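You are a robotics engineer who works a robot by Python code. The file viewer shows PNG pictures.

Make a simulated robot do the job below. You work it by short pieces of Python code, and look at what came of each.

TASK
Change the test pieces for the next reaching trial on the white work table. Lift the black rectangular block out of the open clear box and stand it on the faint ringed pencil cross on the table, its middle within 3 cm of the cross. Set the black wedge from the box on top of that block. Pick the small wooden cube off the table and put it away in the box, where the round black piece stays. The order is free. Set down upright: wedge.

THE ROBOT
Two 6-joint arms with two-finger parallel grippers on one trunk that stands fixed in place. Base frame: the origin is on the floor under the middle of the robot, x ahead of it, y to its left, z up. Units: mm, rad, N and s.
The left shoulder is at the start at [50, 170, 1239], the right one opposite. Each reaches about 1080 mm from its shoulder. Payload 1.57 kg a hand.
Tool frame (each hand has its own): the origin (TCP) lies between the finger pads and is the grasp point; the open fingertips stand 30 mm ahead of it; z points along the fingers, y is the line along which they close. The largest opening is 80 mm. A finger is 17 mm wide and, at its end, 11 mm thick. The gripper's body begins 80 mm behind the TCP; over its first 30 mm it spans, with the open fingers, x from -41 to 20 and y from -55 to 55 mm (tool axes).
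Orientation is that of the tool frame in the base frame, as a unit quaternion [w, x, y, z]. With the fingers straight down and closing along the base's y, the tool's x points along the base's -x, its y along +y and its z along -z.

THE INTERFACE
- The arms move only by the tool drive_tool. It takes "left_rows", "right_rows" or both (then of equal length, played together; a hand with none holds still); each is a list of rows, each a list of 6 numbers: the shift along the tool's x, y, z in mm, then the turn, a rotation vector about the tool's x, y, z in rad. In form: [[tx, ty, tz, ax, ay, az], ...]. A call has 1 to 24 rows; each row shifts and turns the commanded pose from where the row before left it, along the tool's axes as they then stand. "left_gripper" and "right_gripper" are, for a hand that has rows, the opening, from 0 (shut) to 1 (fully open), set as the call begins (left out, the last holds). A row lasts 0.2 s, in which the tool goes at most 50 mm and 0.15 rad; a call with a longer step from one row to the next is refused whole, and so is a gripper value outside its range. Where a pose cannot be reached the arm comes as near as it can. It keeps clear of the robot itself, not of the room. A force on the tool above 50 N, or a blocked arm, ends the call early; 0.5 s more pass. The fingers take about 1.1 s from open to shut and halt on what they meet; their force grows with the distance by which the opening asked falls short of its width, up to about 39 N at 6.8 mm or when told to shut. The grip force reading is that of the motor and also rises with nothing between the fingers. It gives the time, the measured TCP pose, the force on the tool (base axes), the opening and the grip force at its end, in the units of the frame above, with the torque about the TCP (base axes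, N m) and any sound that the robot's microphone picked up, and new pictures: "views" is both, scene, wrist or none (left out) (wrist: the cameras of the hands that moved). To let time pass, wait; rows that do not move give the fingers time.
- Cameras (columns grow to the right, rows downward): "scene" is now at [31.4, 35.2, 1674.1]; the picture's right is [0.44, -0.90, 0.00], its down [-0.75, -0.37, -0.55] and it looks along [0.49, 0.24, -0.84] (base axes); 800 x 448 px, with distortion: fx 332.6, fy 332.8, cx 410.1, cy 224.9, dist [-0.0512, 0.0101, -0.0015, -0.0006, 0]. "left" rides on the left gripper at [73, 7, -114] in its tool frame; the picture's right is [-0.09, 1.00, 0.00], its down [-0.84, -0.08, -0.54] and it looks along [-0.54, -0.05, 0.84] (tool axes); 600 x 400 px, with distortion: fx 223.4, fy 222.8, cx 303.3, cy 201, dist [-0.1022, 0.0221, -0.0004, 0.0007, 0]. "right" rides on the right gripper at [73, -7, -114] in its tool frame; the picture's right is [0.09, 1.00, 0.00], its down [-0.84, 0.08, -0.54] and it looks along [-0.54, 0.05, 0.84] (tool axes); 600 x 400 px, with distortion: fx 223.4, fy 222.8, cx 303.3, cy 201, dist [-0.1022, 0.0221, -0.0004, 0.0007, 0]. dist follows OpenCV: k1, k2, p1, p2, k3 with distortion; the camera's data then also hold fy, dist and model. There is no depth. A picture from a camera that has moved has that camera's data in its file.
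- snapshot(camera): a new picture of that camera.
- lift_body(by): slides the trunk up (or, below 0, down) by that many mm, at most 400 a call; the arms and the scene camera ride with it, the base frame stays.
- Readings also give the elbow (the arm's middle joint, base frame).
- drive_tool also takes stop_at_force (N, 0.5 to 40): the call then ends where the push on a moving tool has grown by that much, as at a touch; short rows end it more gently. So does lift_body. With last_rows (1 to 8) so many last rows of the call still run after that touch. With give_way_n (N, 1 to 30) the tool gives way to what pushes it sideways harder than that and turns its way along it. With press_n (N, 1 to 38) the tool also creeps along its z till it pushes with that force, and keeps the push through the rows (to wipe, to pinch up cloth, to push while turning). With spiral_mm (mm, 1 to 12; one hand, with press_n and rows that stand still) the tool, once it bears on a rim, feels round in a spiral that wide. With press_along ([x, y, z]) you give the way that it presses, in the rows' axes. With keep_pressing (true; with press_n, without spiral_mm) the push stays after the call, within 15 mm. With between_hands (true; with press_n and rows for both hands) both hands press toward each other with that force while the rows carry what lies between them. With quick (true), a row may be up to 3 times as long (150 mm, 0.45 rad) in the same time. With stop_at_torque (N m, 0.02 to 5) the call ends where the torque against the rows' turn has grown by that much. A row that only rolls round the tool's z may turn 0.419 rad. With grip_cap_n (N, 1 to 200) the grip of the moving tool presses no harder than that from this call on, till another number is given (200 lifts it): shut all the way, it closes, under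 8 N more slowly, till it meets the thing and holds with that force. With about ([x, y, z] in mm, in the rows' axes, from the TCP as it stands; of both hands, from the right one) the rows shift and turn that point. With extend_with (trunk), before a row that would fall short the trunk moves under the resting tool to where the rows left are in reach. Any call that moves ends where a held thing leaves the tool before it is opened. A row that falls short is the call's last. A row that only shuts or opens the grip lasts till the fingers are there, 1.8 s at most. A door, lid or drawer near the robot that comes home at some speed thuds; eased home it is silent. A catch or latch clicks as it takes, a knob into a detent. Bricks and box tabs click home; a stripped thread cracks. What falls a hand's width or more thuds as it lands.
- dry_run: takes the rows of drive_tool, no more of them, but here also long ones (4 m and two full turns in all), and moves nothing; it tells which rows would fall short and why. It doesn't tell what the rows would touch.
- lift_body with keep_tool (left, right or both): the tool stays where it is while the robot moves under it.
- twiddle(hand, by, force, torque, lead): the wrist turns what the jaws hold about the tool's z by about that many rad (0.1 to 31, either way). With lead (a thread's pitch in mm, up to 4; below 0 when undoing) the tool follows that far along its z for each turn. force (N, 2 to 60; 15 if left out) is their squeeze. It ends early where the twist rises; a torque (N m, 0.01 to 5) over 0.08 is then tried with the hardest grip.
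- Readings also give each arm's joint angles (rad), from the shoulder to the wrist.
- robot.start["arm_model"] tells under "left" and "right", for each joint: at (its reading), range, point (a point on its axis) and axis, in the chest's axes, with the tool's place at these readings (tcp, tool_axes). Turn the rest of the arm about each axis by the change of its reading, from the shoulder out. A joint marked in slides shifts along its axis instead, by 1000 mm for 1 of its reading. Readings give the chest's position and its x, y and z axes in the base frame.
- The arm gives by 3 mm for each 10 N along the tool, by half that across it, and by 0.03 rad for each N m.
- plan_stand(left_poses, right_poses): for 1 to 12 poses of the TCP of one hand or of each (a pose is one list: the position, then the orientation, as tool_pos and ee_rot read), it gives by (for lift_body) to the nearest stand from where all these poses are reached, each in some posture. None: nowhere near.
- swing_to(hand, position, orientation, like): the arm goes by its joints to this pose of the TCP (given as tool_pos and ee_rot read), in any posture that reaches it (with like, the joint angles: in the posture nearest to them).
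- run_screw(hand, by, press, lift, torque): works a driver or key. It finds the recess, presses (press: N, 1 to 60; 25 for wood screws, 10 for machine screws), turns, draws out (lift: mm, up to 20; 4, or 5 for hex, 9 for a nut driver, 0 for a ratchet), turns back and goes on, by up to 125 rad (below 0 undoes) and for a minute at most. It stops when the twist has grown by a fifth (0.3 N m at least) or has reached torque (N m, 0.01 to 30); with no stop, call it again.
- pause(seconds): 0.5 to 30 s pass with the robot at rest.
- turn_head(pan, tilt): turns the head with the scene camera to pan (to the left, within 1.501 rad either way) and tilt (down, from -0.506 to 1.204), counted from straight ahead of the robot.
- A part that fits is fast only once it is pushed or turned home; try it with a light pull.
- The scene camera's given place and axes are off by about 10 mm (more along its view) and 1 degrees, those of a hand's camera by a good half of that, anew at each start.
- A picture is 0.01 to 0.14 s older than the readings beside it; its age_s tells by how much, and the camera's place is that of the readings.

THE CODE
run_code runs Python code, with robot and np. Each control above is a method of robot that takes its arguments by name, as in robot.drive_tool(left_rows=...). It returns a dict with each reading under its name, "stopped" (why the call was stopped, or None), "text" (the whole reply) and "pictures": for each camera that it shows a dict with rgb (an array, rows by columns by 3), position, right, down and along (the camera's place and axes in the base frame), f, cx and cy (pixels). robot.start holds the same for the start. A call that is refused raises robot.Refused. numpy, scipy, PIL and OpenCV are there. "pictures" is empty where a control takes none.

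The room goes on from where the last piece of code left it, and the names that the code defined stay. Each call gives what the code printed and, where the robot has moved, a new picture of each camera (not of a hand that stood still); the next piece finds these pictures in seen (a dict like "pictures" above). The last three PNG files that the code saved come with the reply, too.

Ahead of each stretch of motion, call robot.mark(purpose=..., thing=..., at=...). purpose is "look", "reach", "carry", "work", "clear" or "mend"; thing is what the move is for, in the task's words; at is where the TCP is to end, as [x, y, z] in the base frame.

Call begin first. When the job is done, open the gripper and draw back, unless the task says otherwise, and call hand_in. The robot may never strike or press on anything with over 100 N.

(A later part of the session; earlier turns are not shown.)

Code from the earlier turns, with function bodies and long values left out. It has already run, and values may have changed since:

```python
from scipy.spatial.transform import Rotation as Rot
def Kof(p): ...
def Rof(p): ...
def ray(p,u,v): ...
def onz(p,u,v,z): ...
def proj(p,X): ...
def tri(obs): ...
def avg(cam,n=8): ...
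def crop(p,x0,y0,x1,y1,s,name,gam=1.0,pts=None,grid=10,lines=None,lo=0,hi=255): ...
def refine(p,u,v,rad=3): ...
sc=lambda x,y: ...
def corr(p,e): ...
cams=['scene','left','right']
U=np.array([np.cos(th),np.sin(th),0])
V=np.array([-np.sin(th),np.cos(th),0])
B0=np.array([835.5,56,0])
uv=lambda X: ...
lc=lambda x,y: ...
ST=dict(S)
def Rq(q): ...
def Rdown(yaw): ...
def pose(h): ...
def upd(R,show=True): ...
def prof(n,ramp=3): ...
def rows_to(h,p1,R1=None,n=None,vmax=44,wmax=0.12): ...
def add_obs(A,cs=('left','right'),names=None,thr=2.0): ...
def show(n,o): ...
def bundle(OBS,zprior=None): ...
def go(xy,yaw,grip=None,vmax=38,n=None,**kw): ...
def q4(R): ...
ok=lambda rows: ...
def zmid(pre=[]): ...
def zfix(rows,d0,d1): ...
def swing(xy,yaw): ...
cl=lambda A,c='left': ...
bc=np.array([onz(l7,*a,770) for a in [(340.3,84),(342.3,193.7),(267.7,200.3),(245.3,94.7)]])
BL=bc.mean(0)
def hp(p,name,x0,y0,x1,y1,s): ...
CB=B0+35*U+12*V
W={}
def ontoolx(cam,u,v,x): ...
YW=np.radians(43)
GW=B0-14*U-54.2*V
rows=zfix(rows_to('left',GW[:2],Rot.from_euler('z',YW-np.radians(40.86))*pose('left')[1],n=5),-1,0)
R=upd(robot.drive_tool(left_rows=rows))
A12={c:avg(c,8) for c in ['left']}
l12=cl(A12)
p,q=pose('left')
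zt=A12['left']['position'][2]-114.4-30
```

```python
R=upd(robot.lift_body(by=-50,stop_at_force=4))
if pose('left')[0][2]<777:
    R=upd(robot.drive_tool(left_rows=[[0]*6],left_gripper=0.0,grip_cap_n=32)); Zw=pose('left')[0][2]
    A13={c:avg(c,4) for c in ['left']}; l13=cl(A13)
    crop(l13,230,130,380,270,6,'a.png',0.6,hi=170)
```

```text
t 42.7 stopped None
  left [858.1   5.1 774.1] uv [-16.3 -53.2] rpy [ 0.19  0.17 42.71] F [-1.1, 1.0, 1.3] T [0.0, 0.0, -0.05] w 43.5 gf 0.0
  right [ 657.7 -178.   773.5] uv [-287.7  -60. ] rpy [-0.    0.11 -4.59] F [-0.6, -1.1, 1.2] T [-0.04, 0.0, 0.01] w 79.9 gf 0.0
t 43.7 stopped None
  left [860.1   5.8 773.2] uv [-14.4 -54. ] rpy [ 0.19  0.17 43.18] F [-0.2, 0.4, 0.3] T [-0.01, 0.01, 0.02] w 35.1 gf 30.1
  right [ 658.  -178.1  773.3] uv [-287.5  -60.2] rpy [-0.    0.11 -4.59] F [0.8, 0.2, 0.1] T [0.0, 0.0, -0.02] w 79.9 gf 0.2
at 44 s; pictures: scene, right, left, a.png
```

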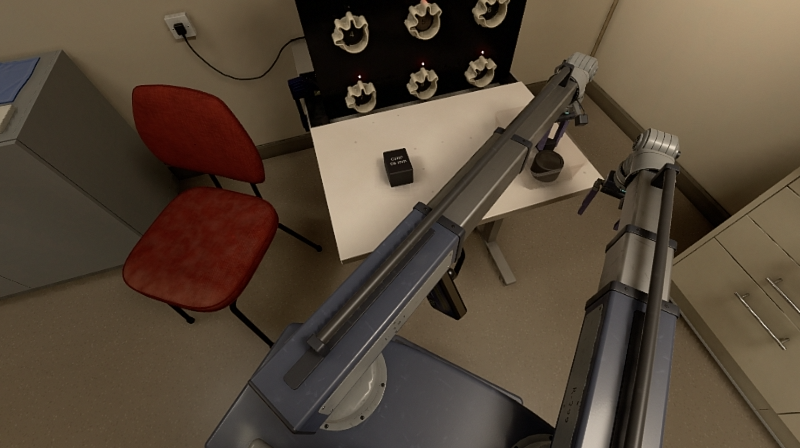

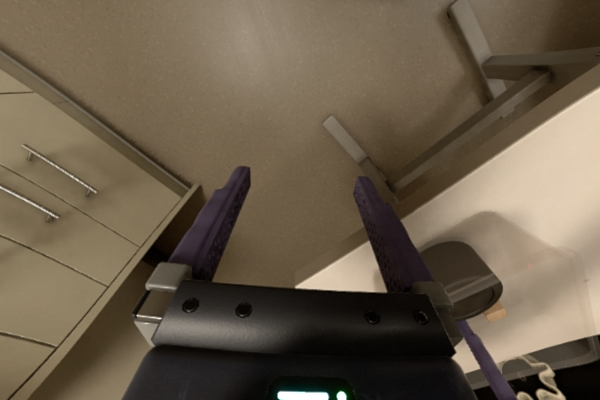

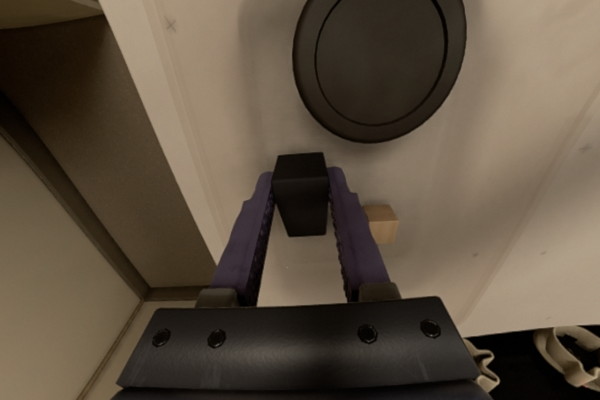

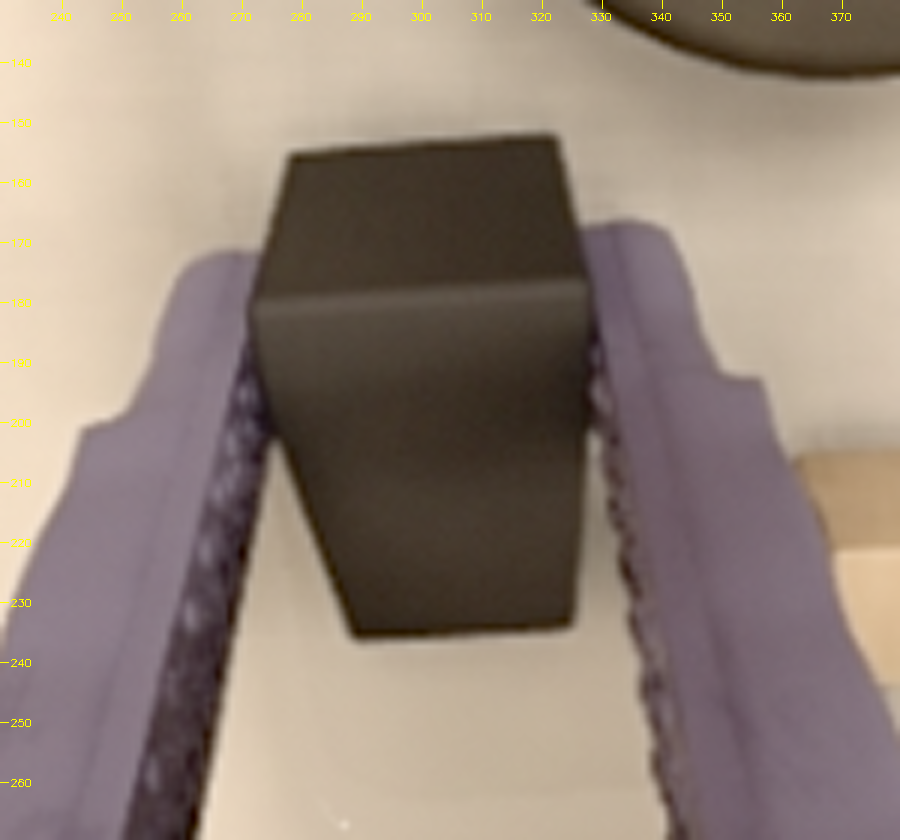

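```python
TW=BL-27.5*U
robot.mark(purpose='carry',thing='black wedge',at=[float(TW[0]),float(TW[1]),float(Zw+51)])
R=upd(robot.lift_body(by=92))
A14={c:avg(c,4) for c in ['left']}
m0=A13['left']['rgb'][145:245,275:327].mean(2)<70; m1=A14['left']['rgb'][145:245,275:327].mean(2)<70
print('mask change',(m0^m1).sum(),m0.sum())
if R['stopped'] is None and (m0^m1).sum()<0.08*m0.sum():
    R=swing(TW[:2],np.radians(41.7))
    A15={c:avg(c,6) for c in cams}; l15=cl(A15)
    crop(l15,230,110,380,270,6,'a.png',0.6,hi=120,pts=proj(l15,bc))
```

```text
t 45.4 stopped None
  left [859.1   4.5 865. ] uv [-16.  -54.4] rpy [ 0.34  0.24 43.18] F [-0.3, -0.6, -0.1] T [-0.01, -0.02, 0.03] w 35.1 gf 29.9
  right [ 659.7 -177.3  865.3] uv [-285.7  -60.7] rpy [-0.    0.11 -4.59] F [0.4, -0.3, -0.7] T [0.02, 0.0, -0.01] w 79.9 gf 0.0
mask change 76 4094
dz [np.float64(-0.5), np.float64(0.0), np.float64(0.5), np.float64(1.0), np.float64(1.5), np.float64(2.0)]
t 47.5 stopped None
  left [568.9 341.3 865.2] uv [-14.  390.2] rpy [-0.08 -0.21 41.58] F [0.1, -0.6, -1.0] T [-0.03, 0.04, 0.0] w 35.1 gf 30.5
  right [ 658.5 -177.7  865.2] uv [-286.9  -60.3] rpy [-0.    0.11 -4.47] F [0.3, 0.1, 0.3] T [0.03, 0.0, -0.03] w 79.9 gf 0.0
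[0.321, 0.0, 0.07, 0.075, 0.0, -1.567, 0.405]
at 47 s; pictures: scene, right, left, a.png
```

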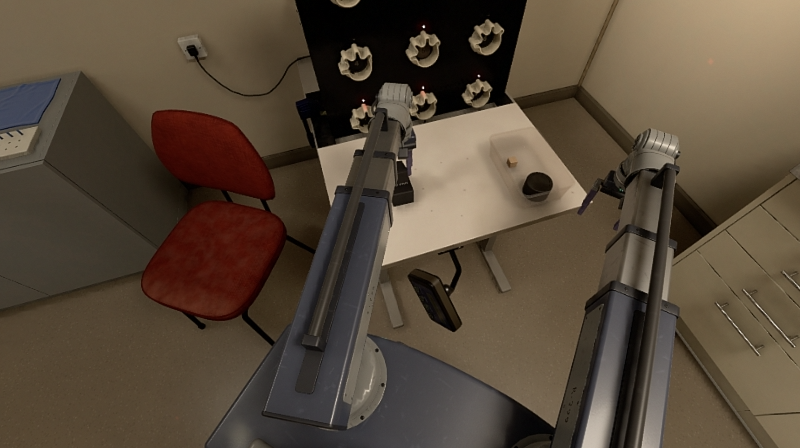

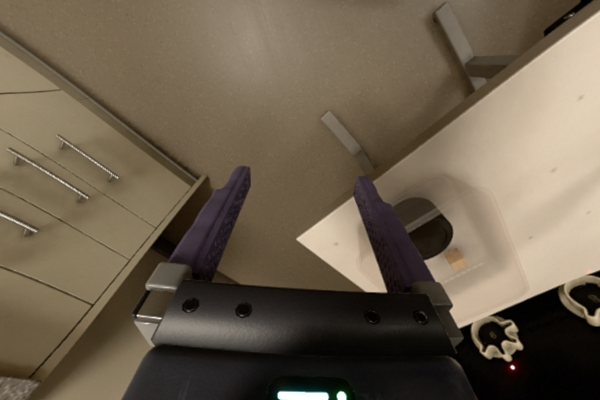

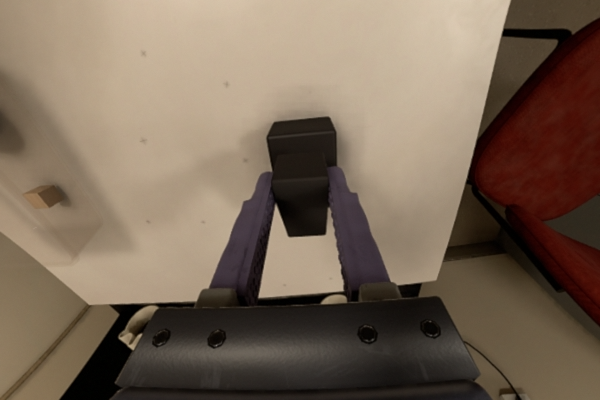

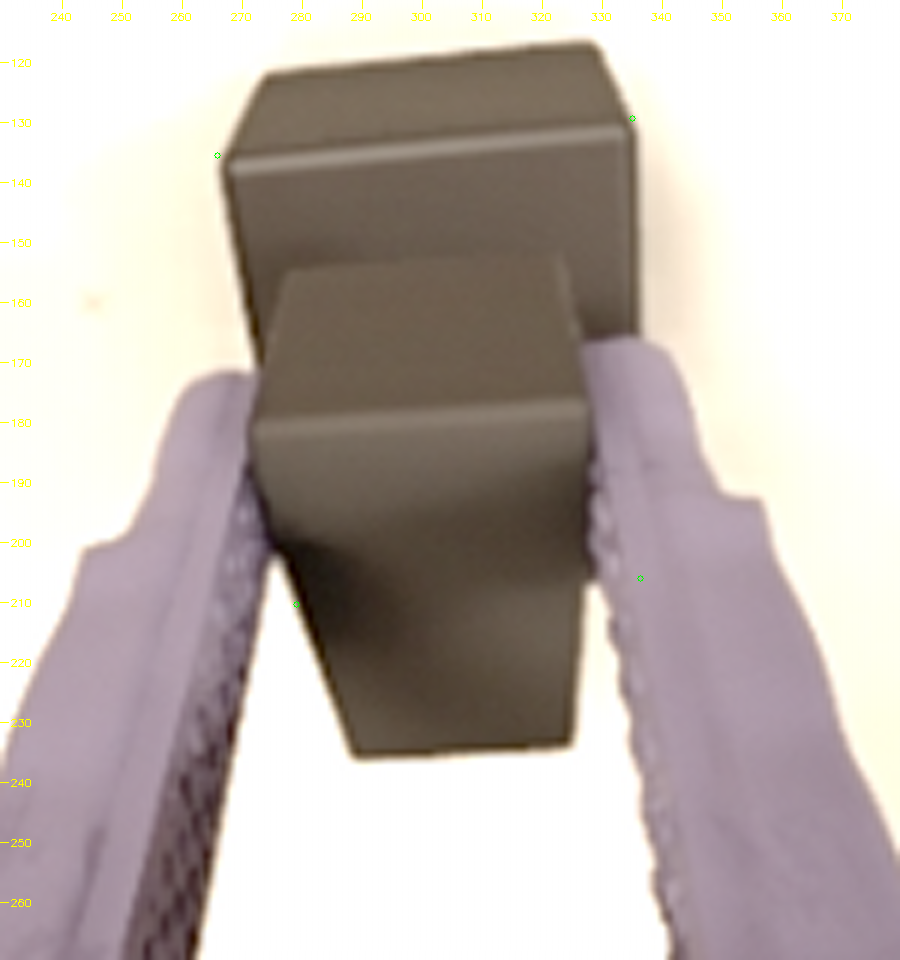

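```python
R=upd(robot.lift_body(by=833-pose('left')[0][2]))
if R['stopped'] is None:
    R=upd(robot.lift_body(by=-15,stop_at_force=3))
A16={c:avg(c,6) for c in ['left']}; l16=cl(A16)
crop(l16,230,110,380,270,6,'a.png',0.6,hi=120,pts=proj(l16,bc))
```

```text
t 48.6 stopped None
  left [568.8 341.3 834.4] uv [-14.1 390.3] rpy [-0.08 -0.21 41.58] F [0.1, 0.1, -0.3] T [0.0, 0.01, 0.0] w 35.1 gf 29.9
  right [ 658.2 -177.9  834.8] uv [-287.3  -60.2] rpy [-0.    0.11 -4.59] F [-0.4, 0.2, -0.3] T [-0.01, 0.0, 0.0] w 79.9 gf 0.1
t 49.9 stopped the force on the tool changed by as much as was asked; the commanded pose is now the measured one
  left [568.6 342.5 826.4] uv [-13.5 391.3] rpy [-0.08 -0.21 41.58] F [-0.6, -0.6, -0.4] T [0.0, 0.04, 0.0] w 35.1 gf 30.0
  right [ 658.4 -177.4  826.8] uv [-286.8  -60. ] rpy [-0.    0.11 -4.59] F [-0.1, -0.2, 0.2] T [-0.01, -0.03, -0.01] w 79.9 gf 0.0
at 50 s; pictures: scene, right, left, a.png
```

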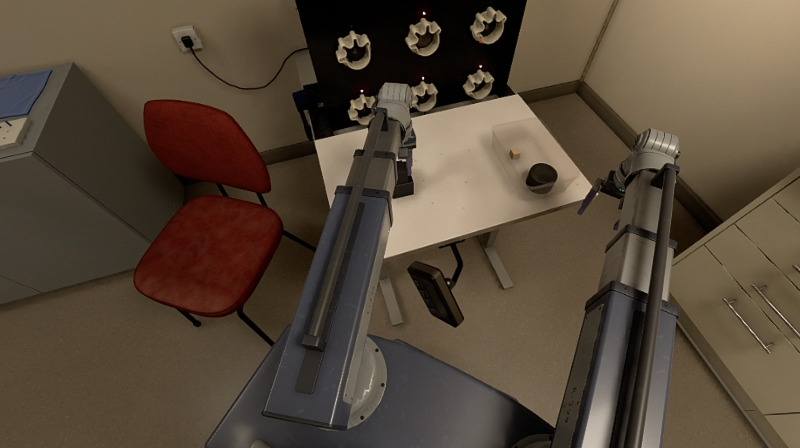

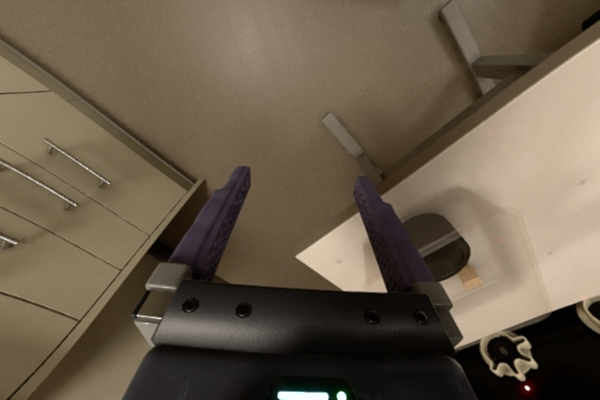

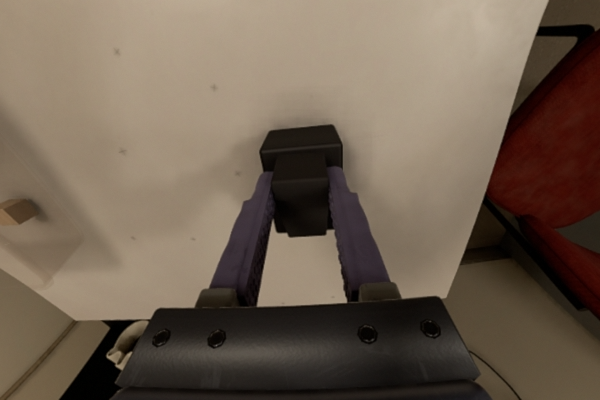

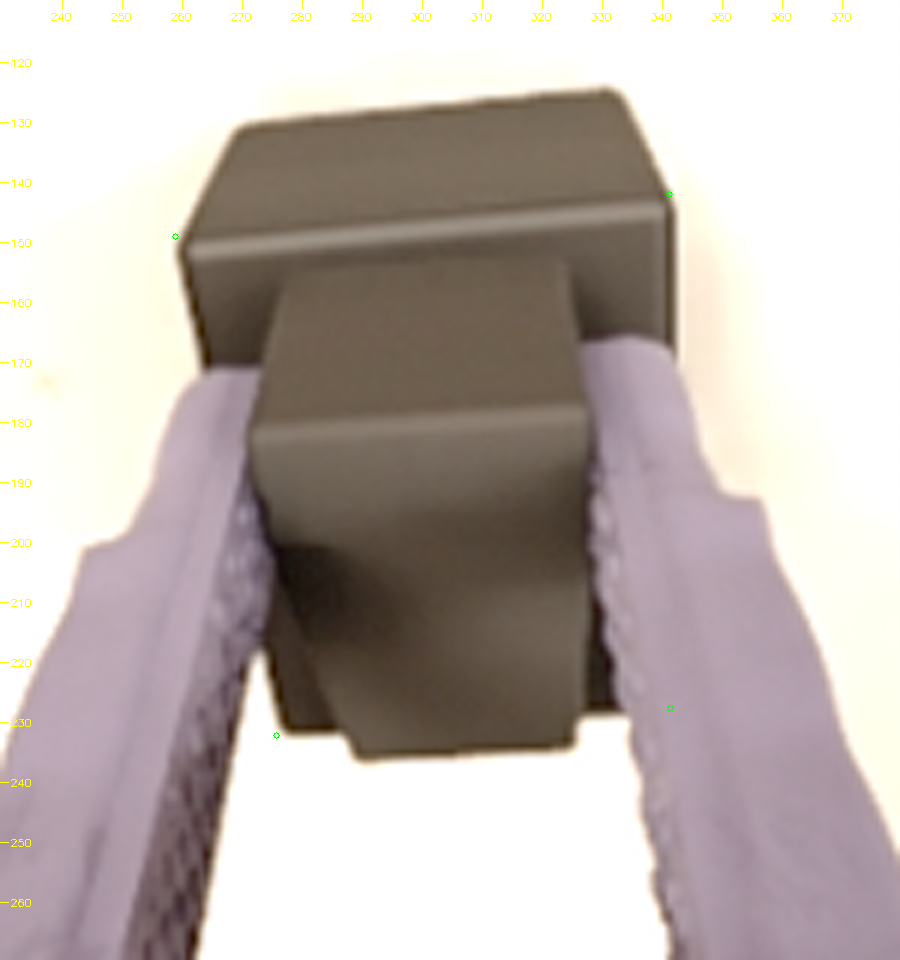

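```python
p=pose('left')[0]
robot.mark(purpose='clear',thing='black wedge',at=[float(p[0]),float(p[1]),float(p[2]+150)])
R=upd(robot.drive_tool(left_rows=[[0]*6],left_gripper=1.0))
R=upd(robot.lift_body(by=150))
AF={c:avg(c,6) for c in cams}; lf=cl(AF); sf=cl(AF,'scene'); rf=cl(AF,'right')
crop(lf,250,70,350,170,9,'a.png',0.6,hi=150,pts=proj(lf,bc))
rim=[B0+a*U+b*V+[0,0,788] for a,b in [(-147,-100),(119,-96),(119,78),(-147,72)]]
crop(sf,360,140,580,250,5,'b.png',0.7,pts=proj(sf,rim+[[777.5,-13.7,766.5]]))
crop(rf,340,130,600,290,4,'c.png',0.7,pts=proj(rf,rim+[[777.5,-13.7,766.5]]))
```

```text
t 51.0 stopped None
  left [568.5 342.6 827.6] uv [-13.5 391.5] rpy [-0.15 -0.07 41.58] F [-0.8, -0.4, 0.2] T [0.0, 0.01, 0.01] w 79.9 gf 0.1
  right [ 658.2 -177.4  827.2] uv [-286.9  -59.8] rpy [-0.    0.11 -4.59] F [0.4, 0.7, 0.3] T [0.02, -0.01, -0.01] w 79.9 gf 0.1
t 53.3 stopped None
  left [568.4 344.  977.7] uv [-12.6 392.6] rpy [-0.15 -0.07 41.58] F [0.2, -0.9, -0.9] T [-0.01, -0.03, 0.01] w 79.9 gf 0.0
  right [ 658.3 -177.5  978. ] uv [-286.9  -60. ] rpy [-0.    0.11 -4.59] F [0.9, -0.5, 0.3] T [-0.01, 0.0, 0.0] w 79.9 gf 0.1
at 53 s; pictures: scene, right, left, a.png, b.png, c.png
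```

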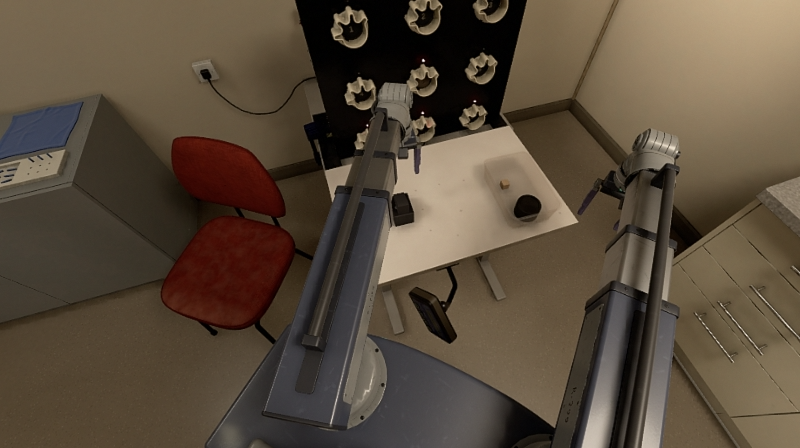

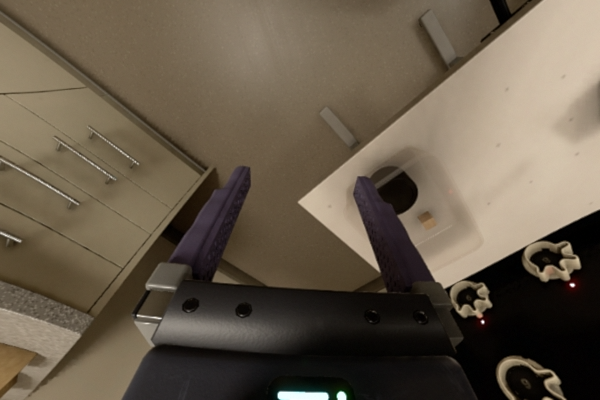

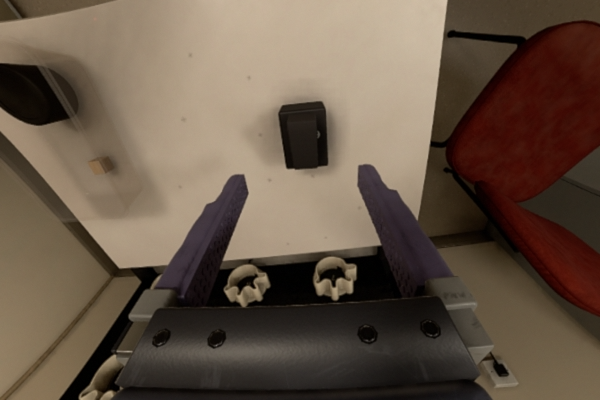

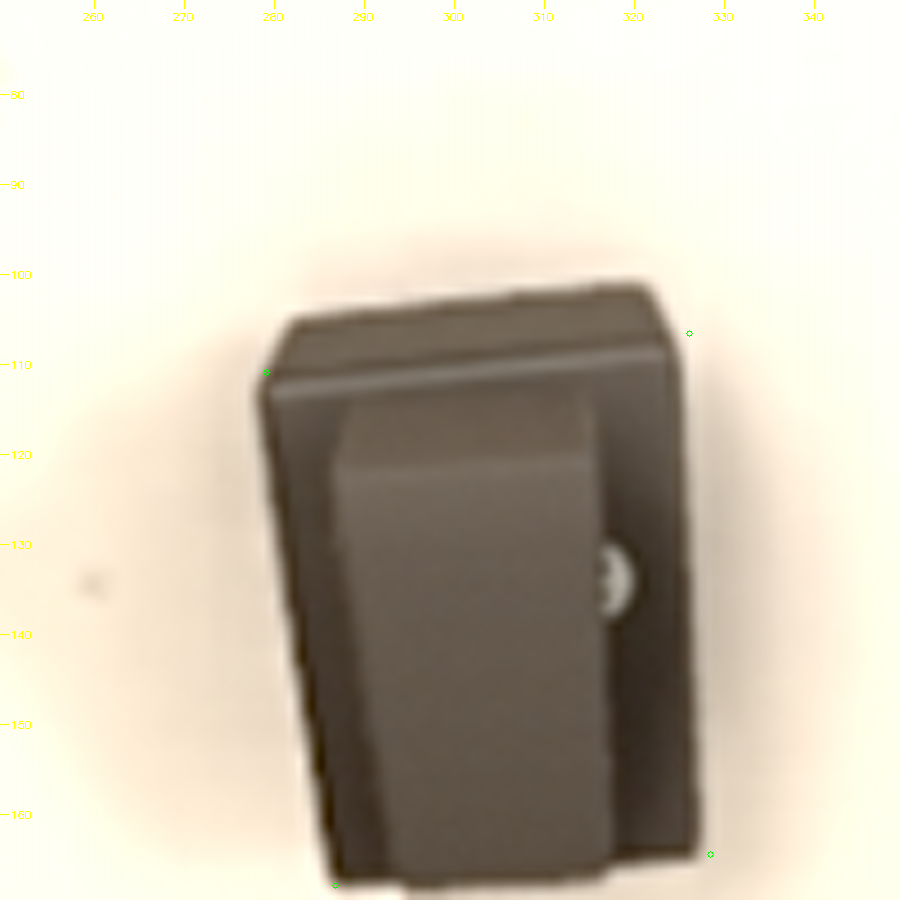

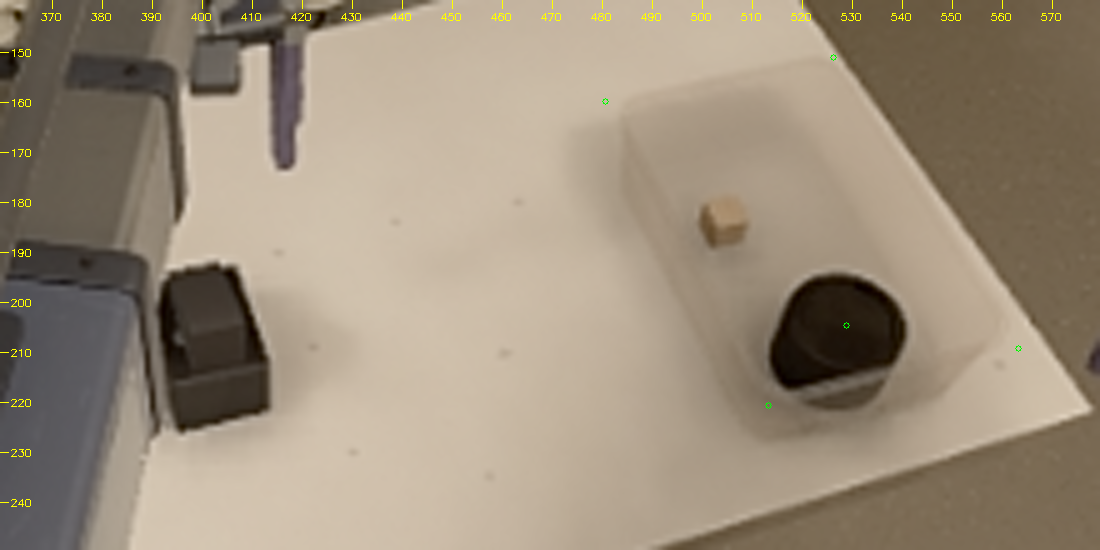

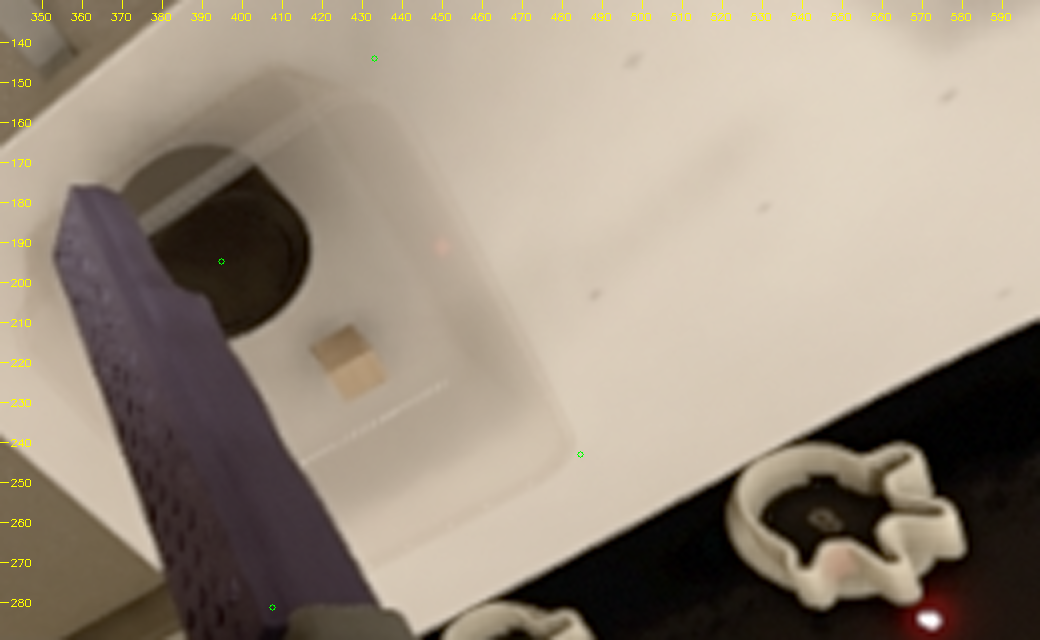

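Request:
hand_in()

```text
Handed in.
```

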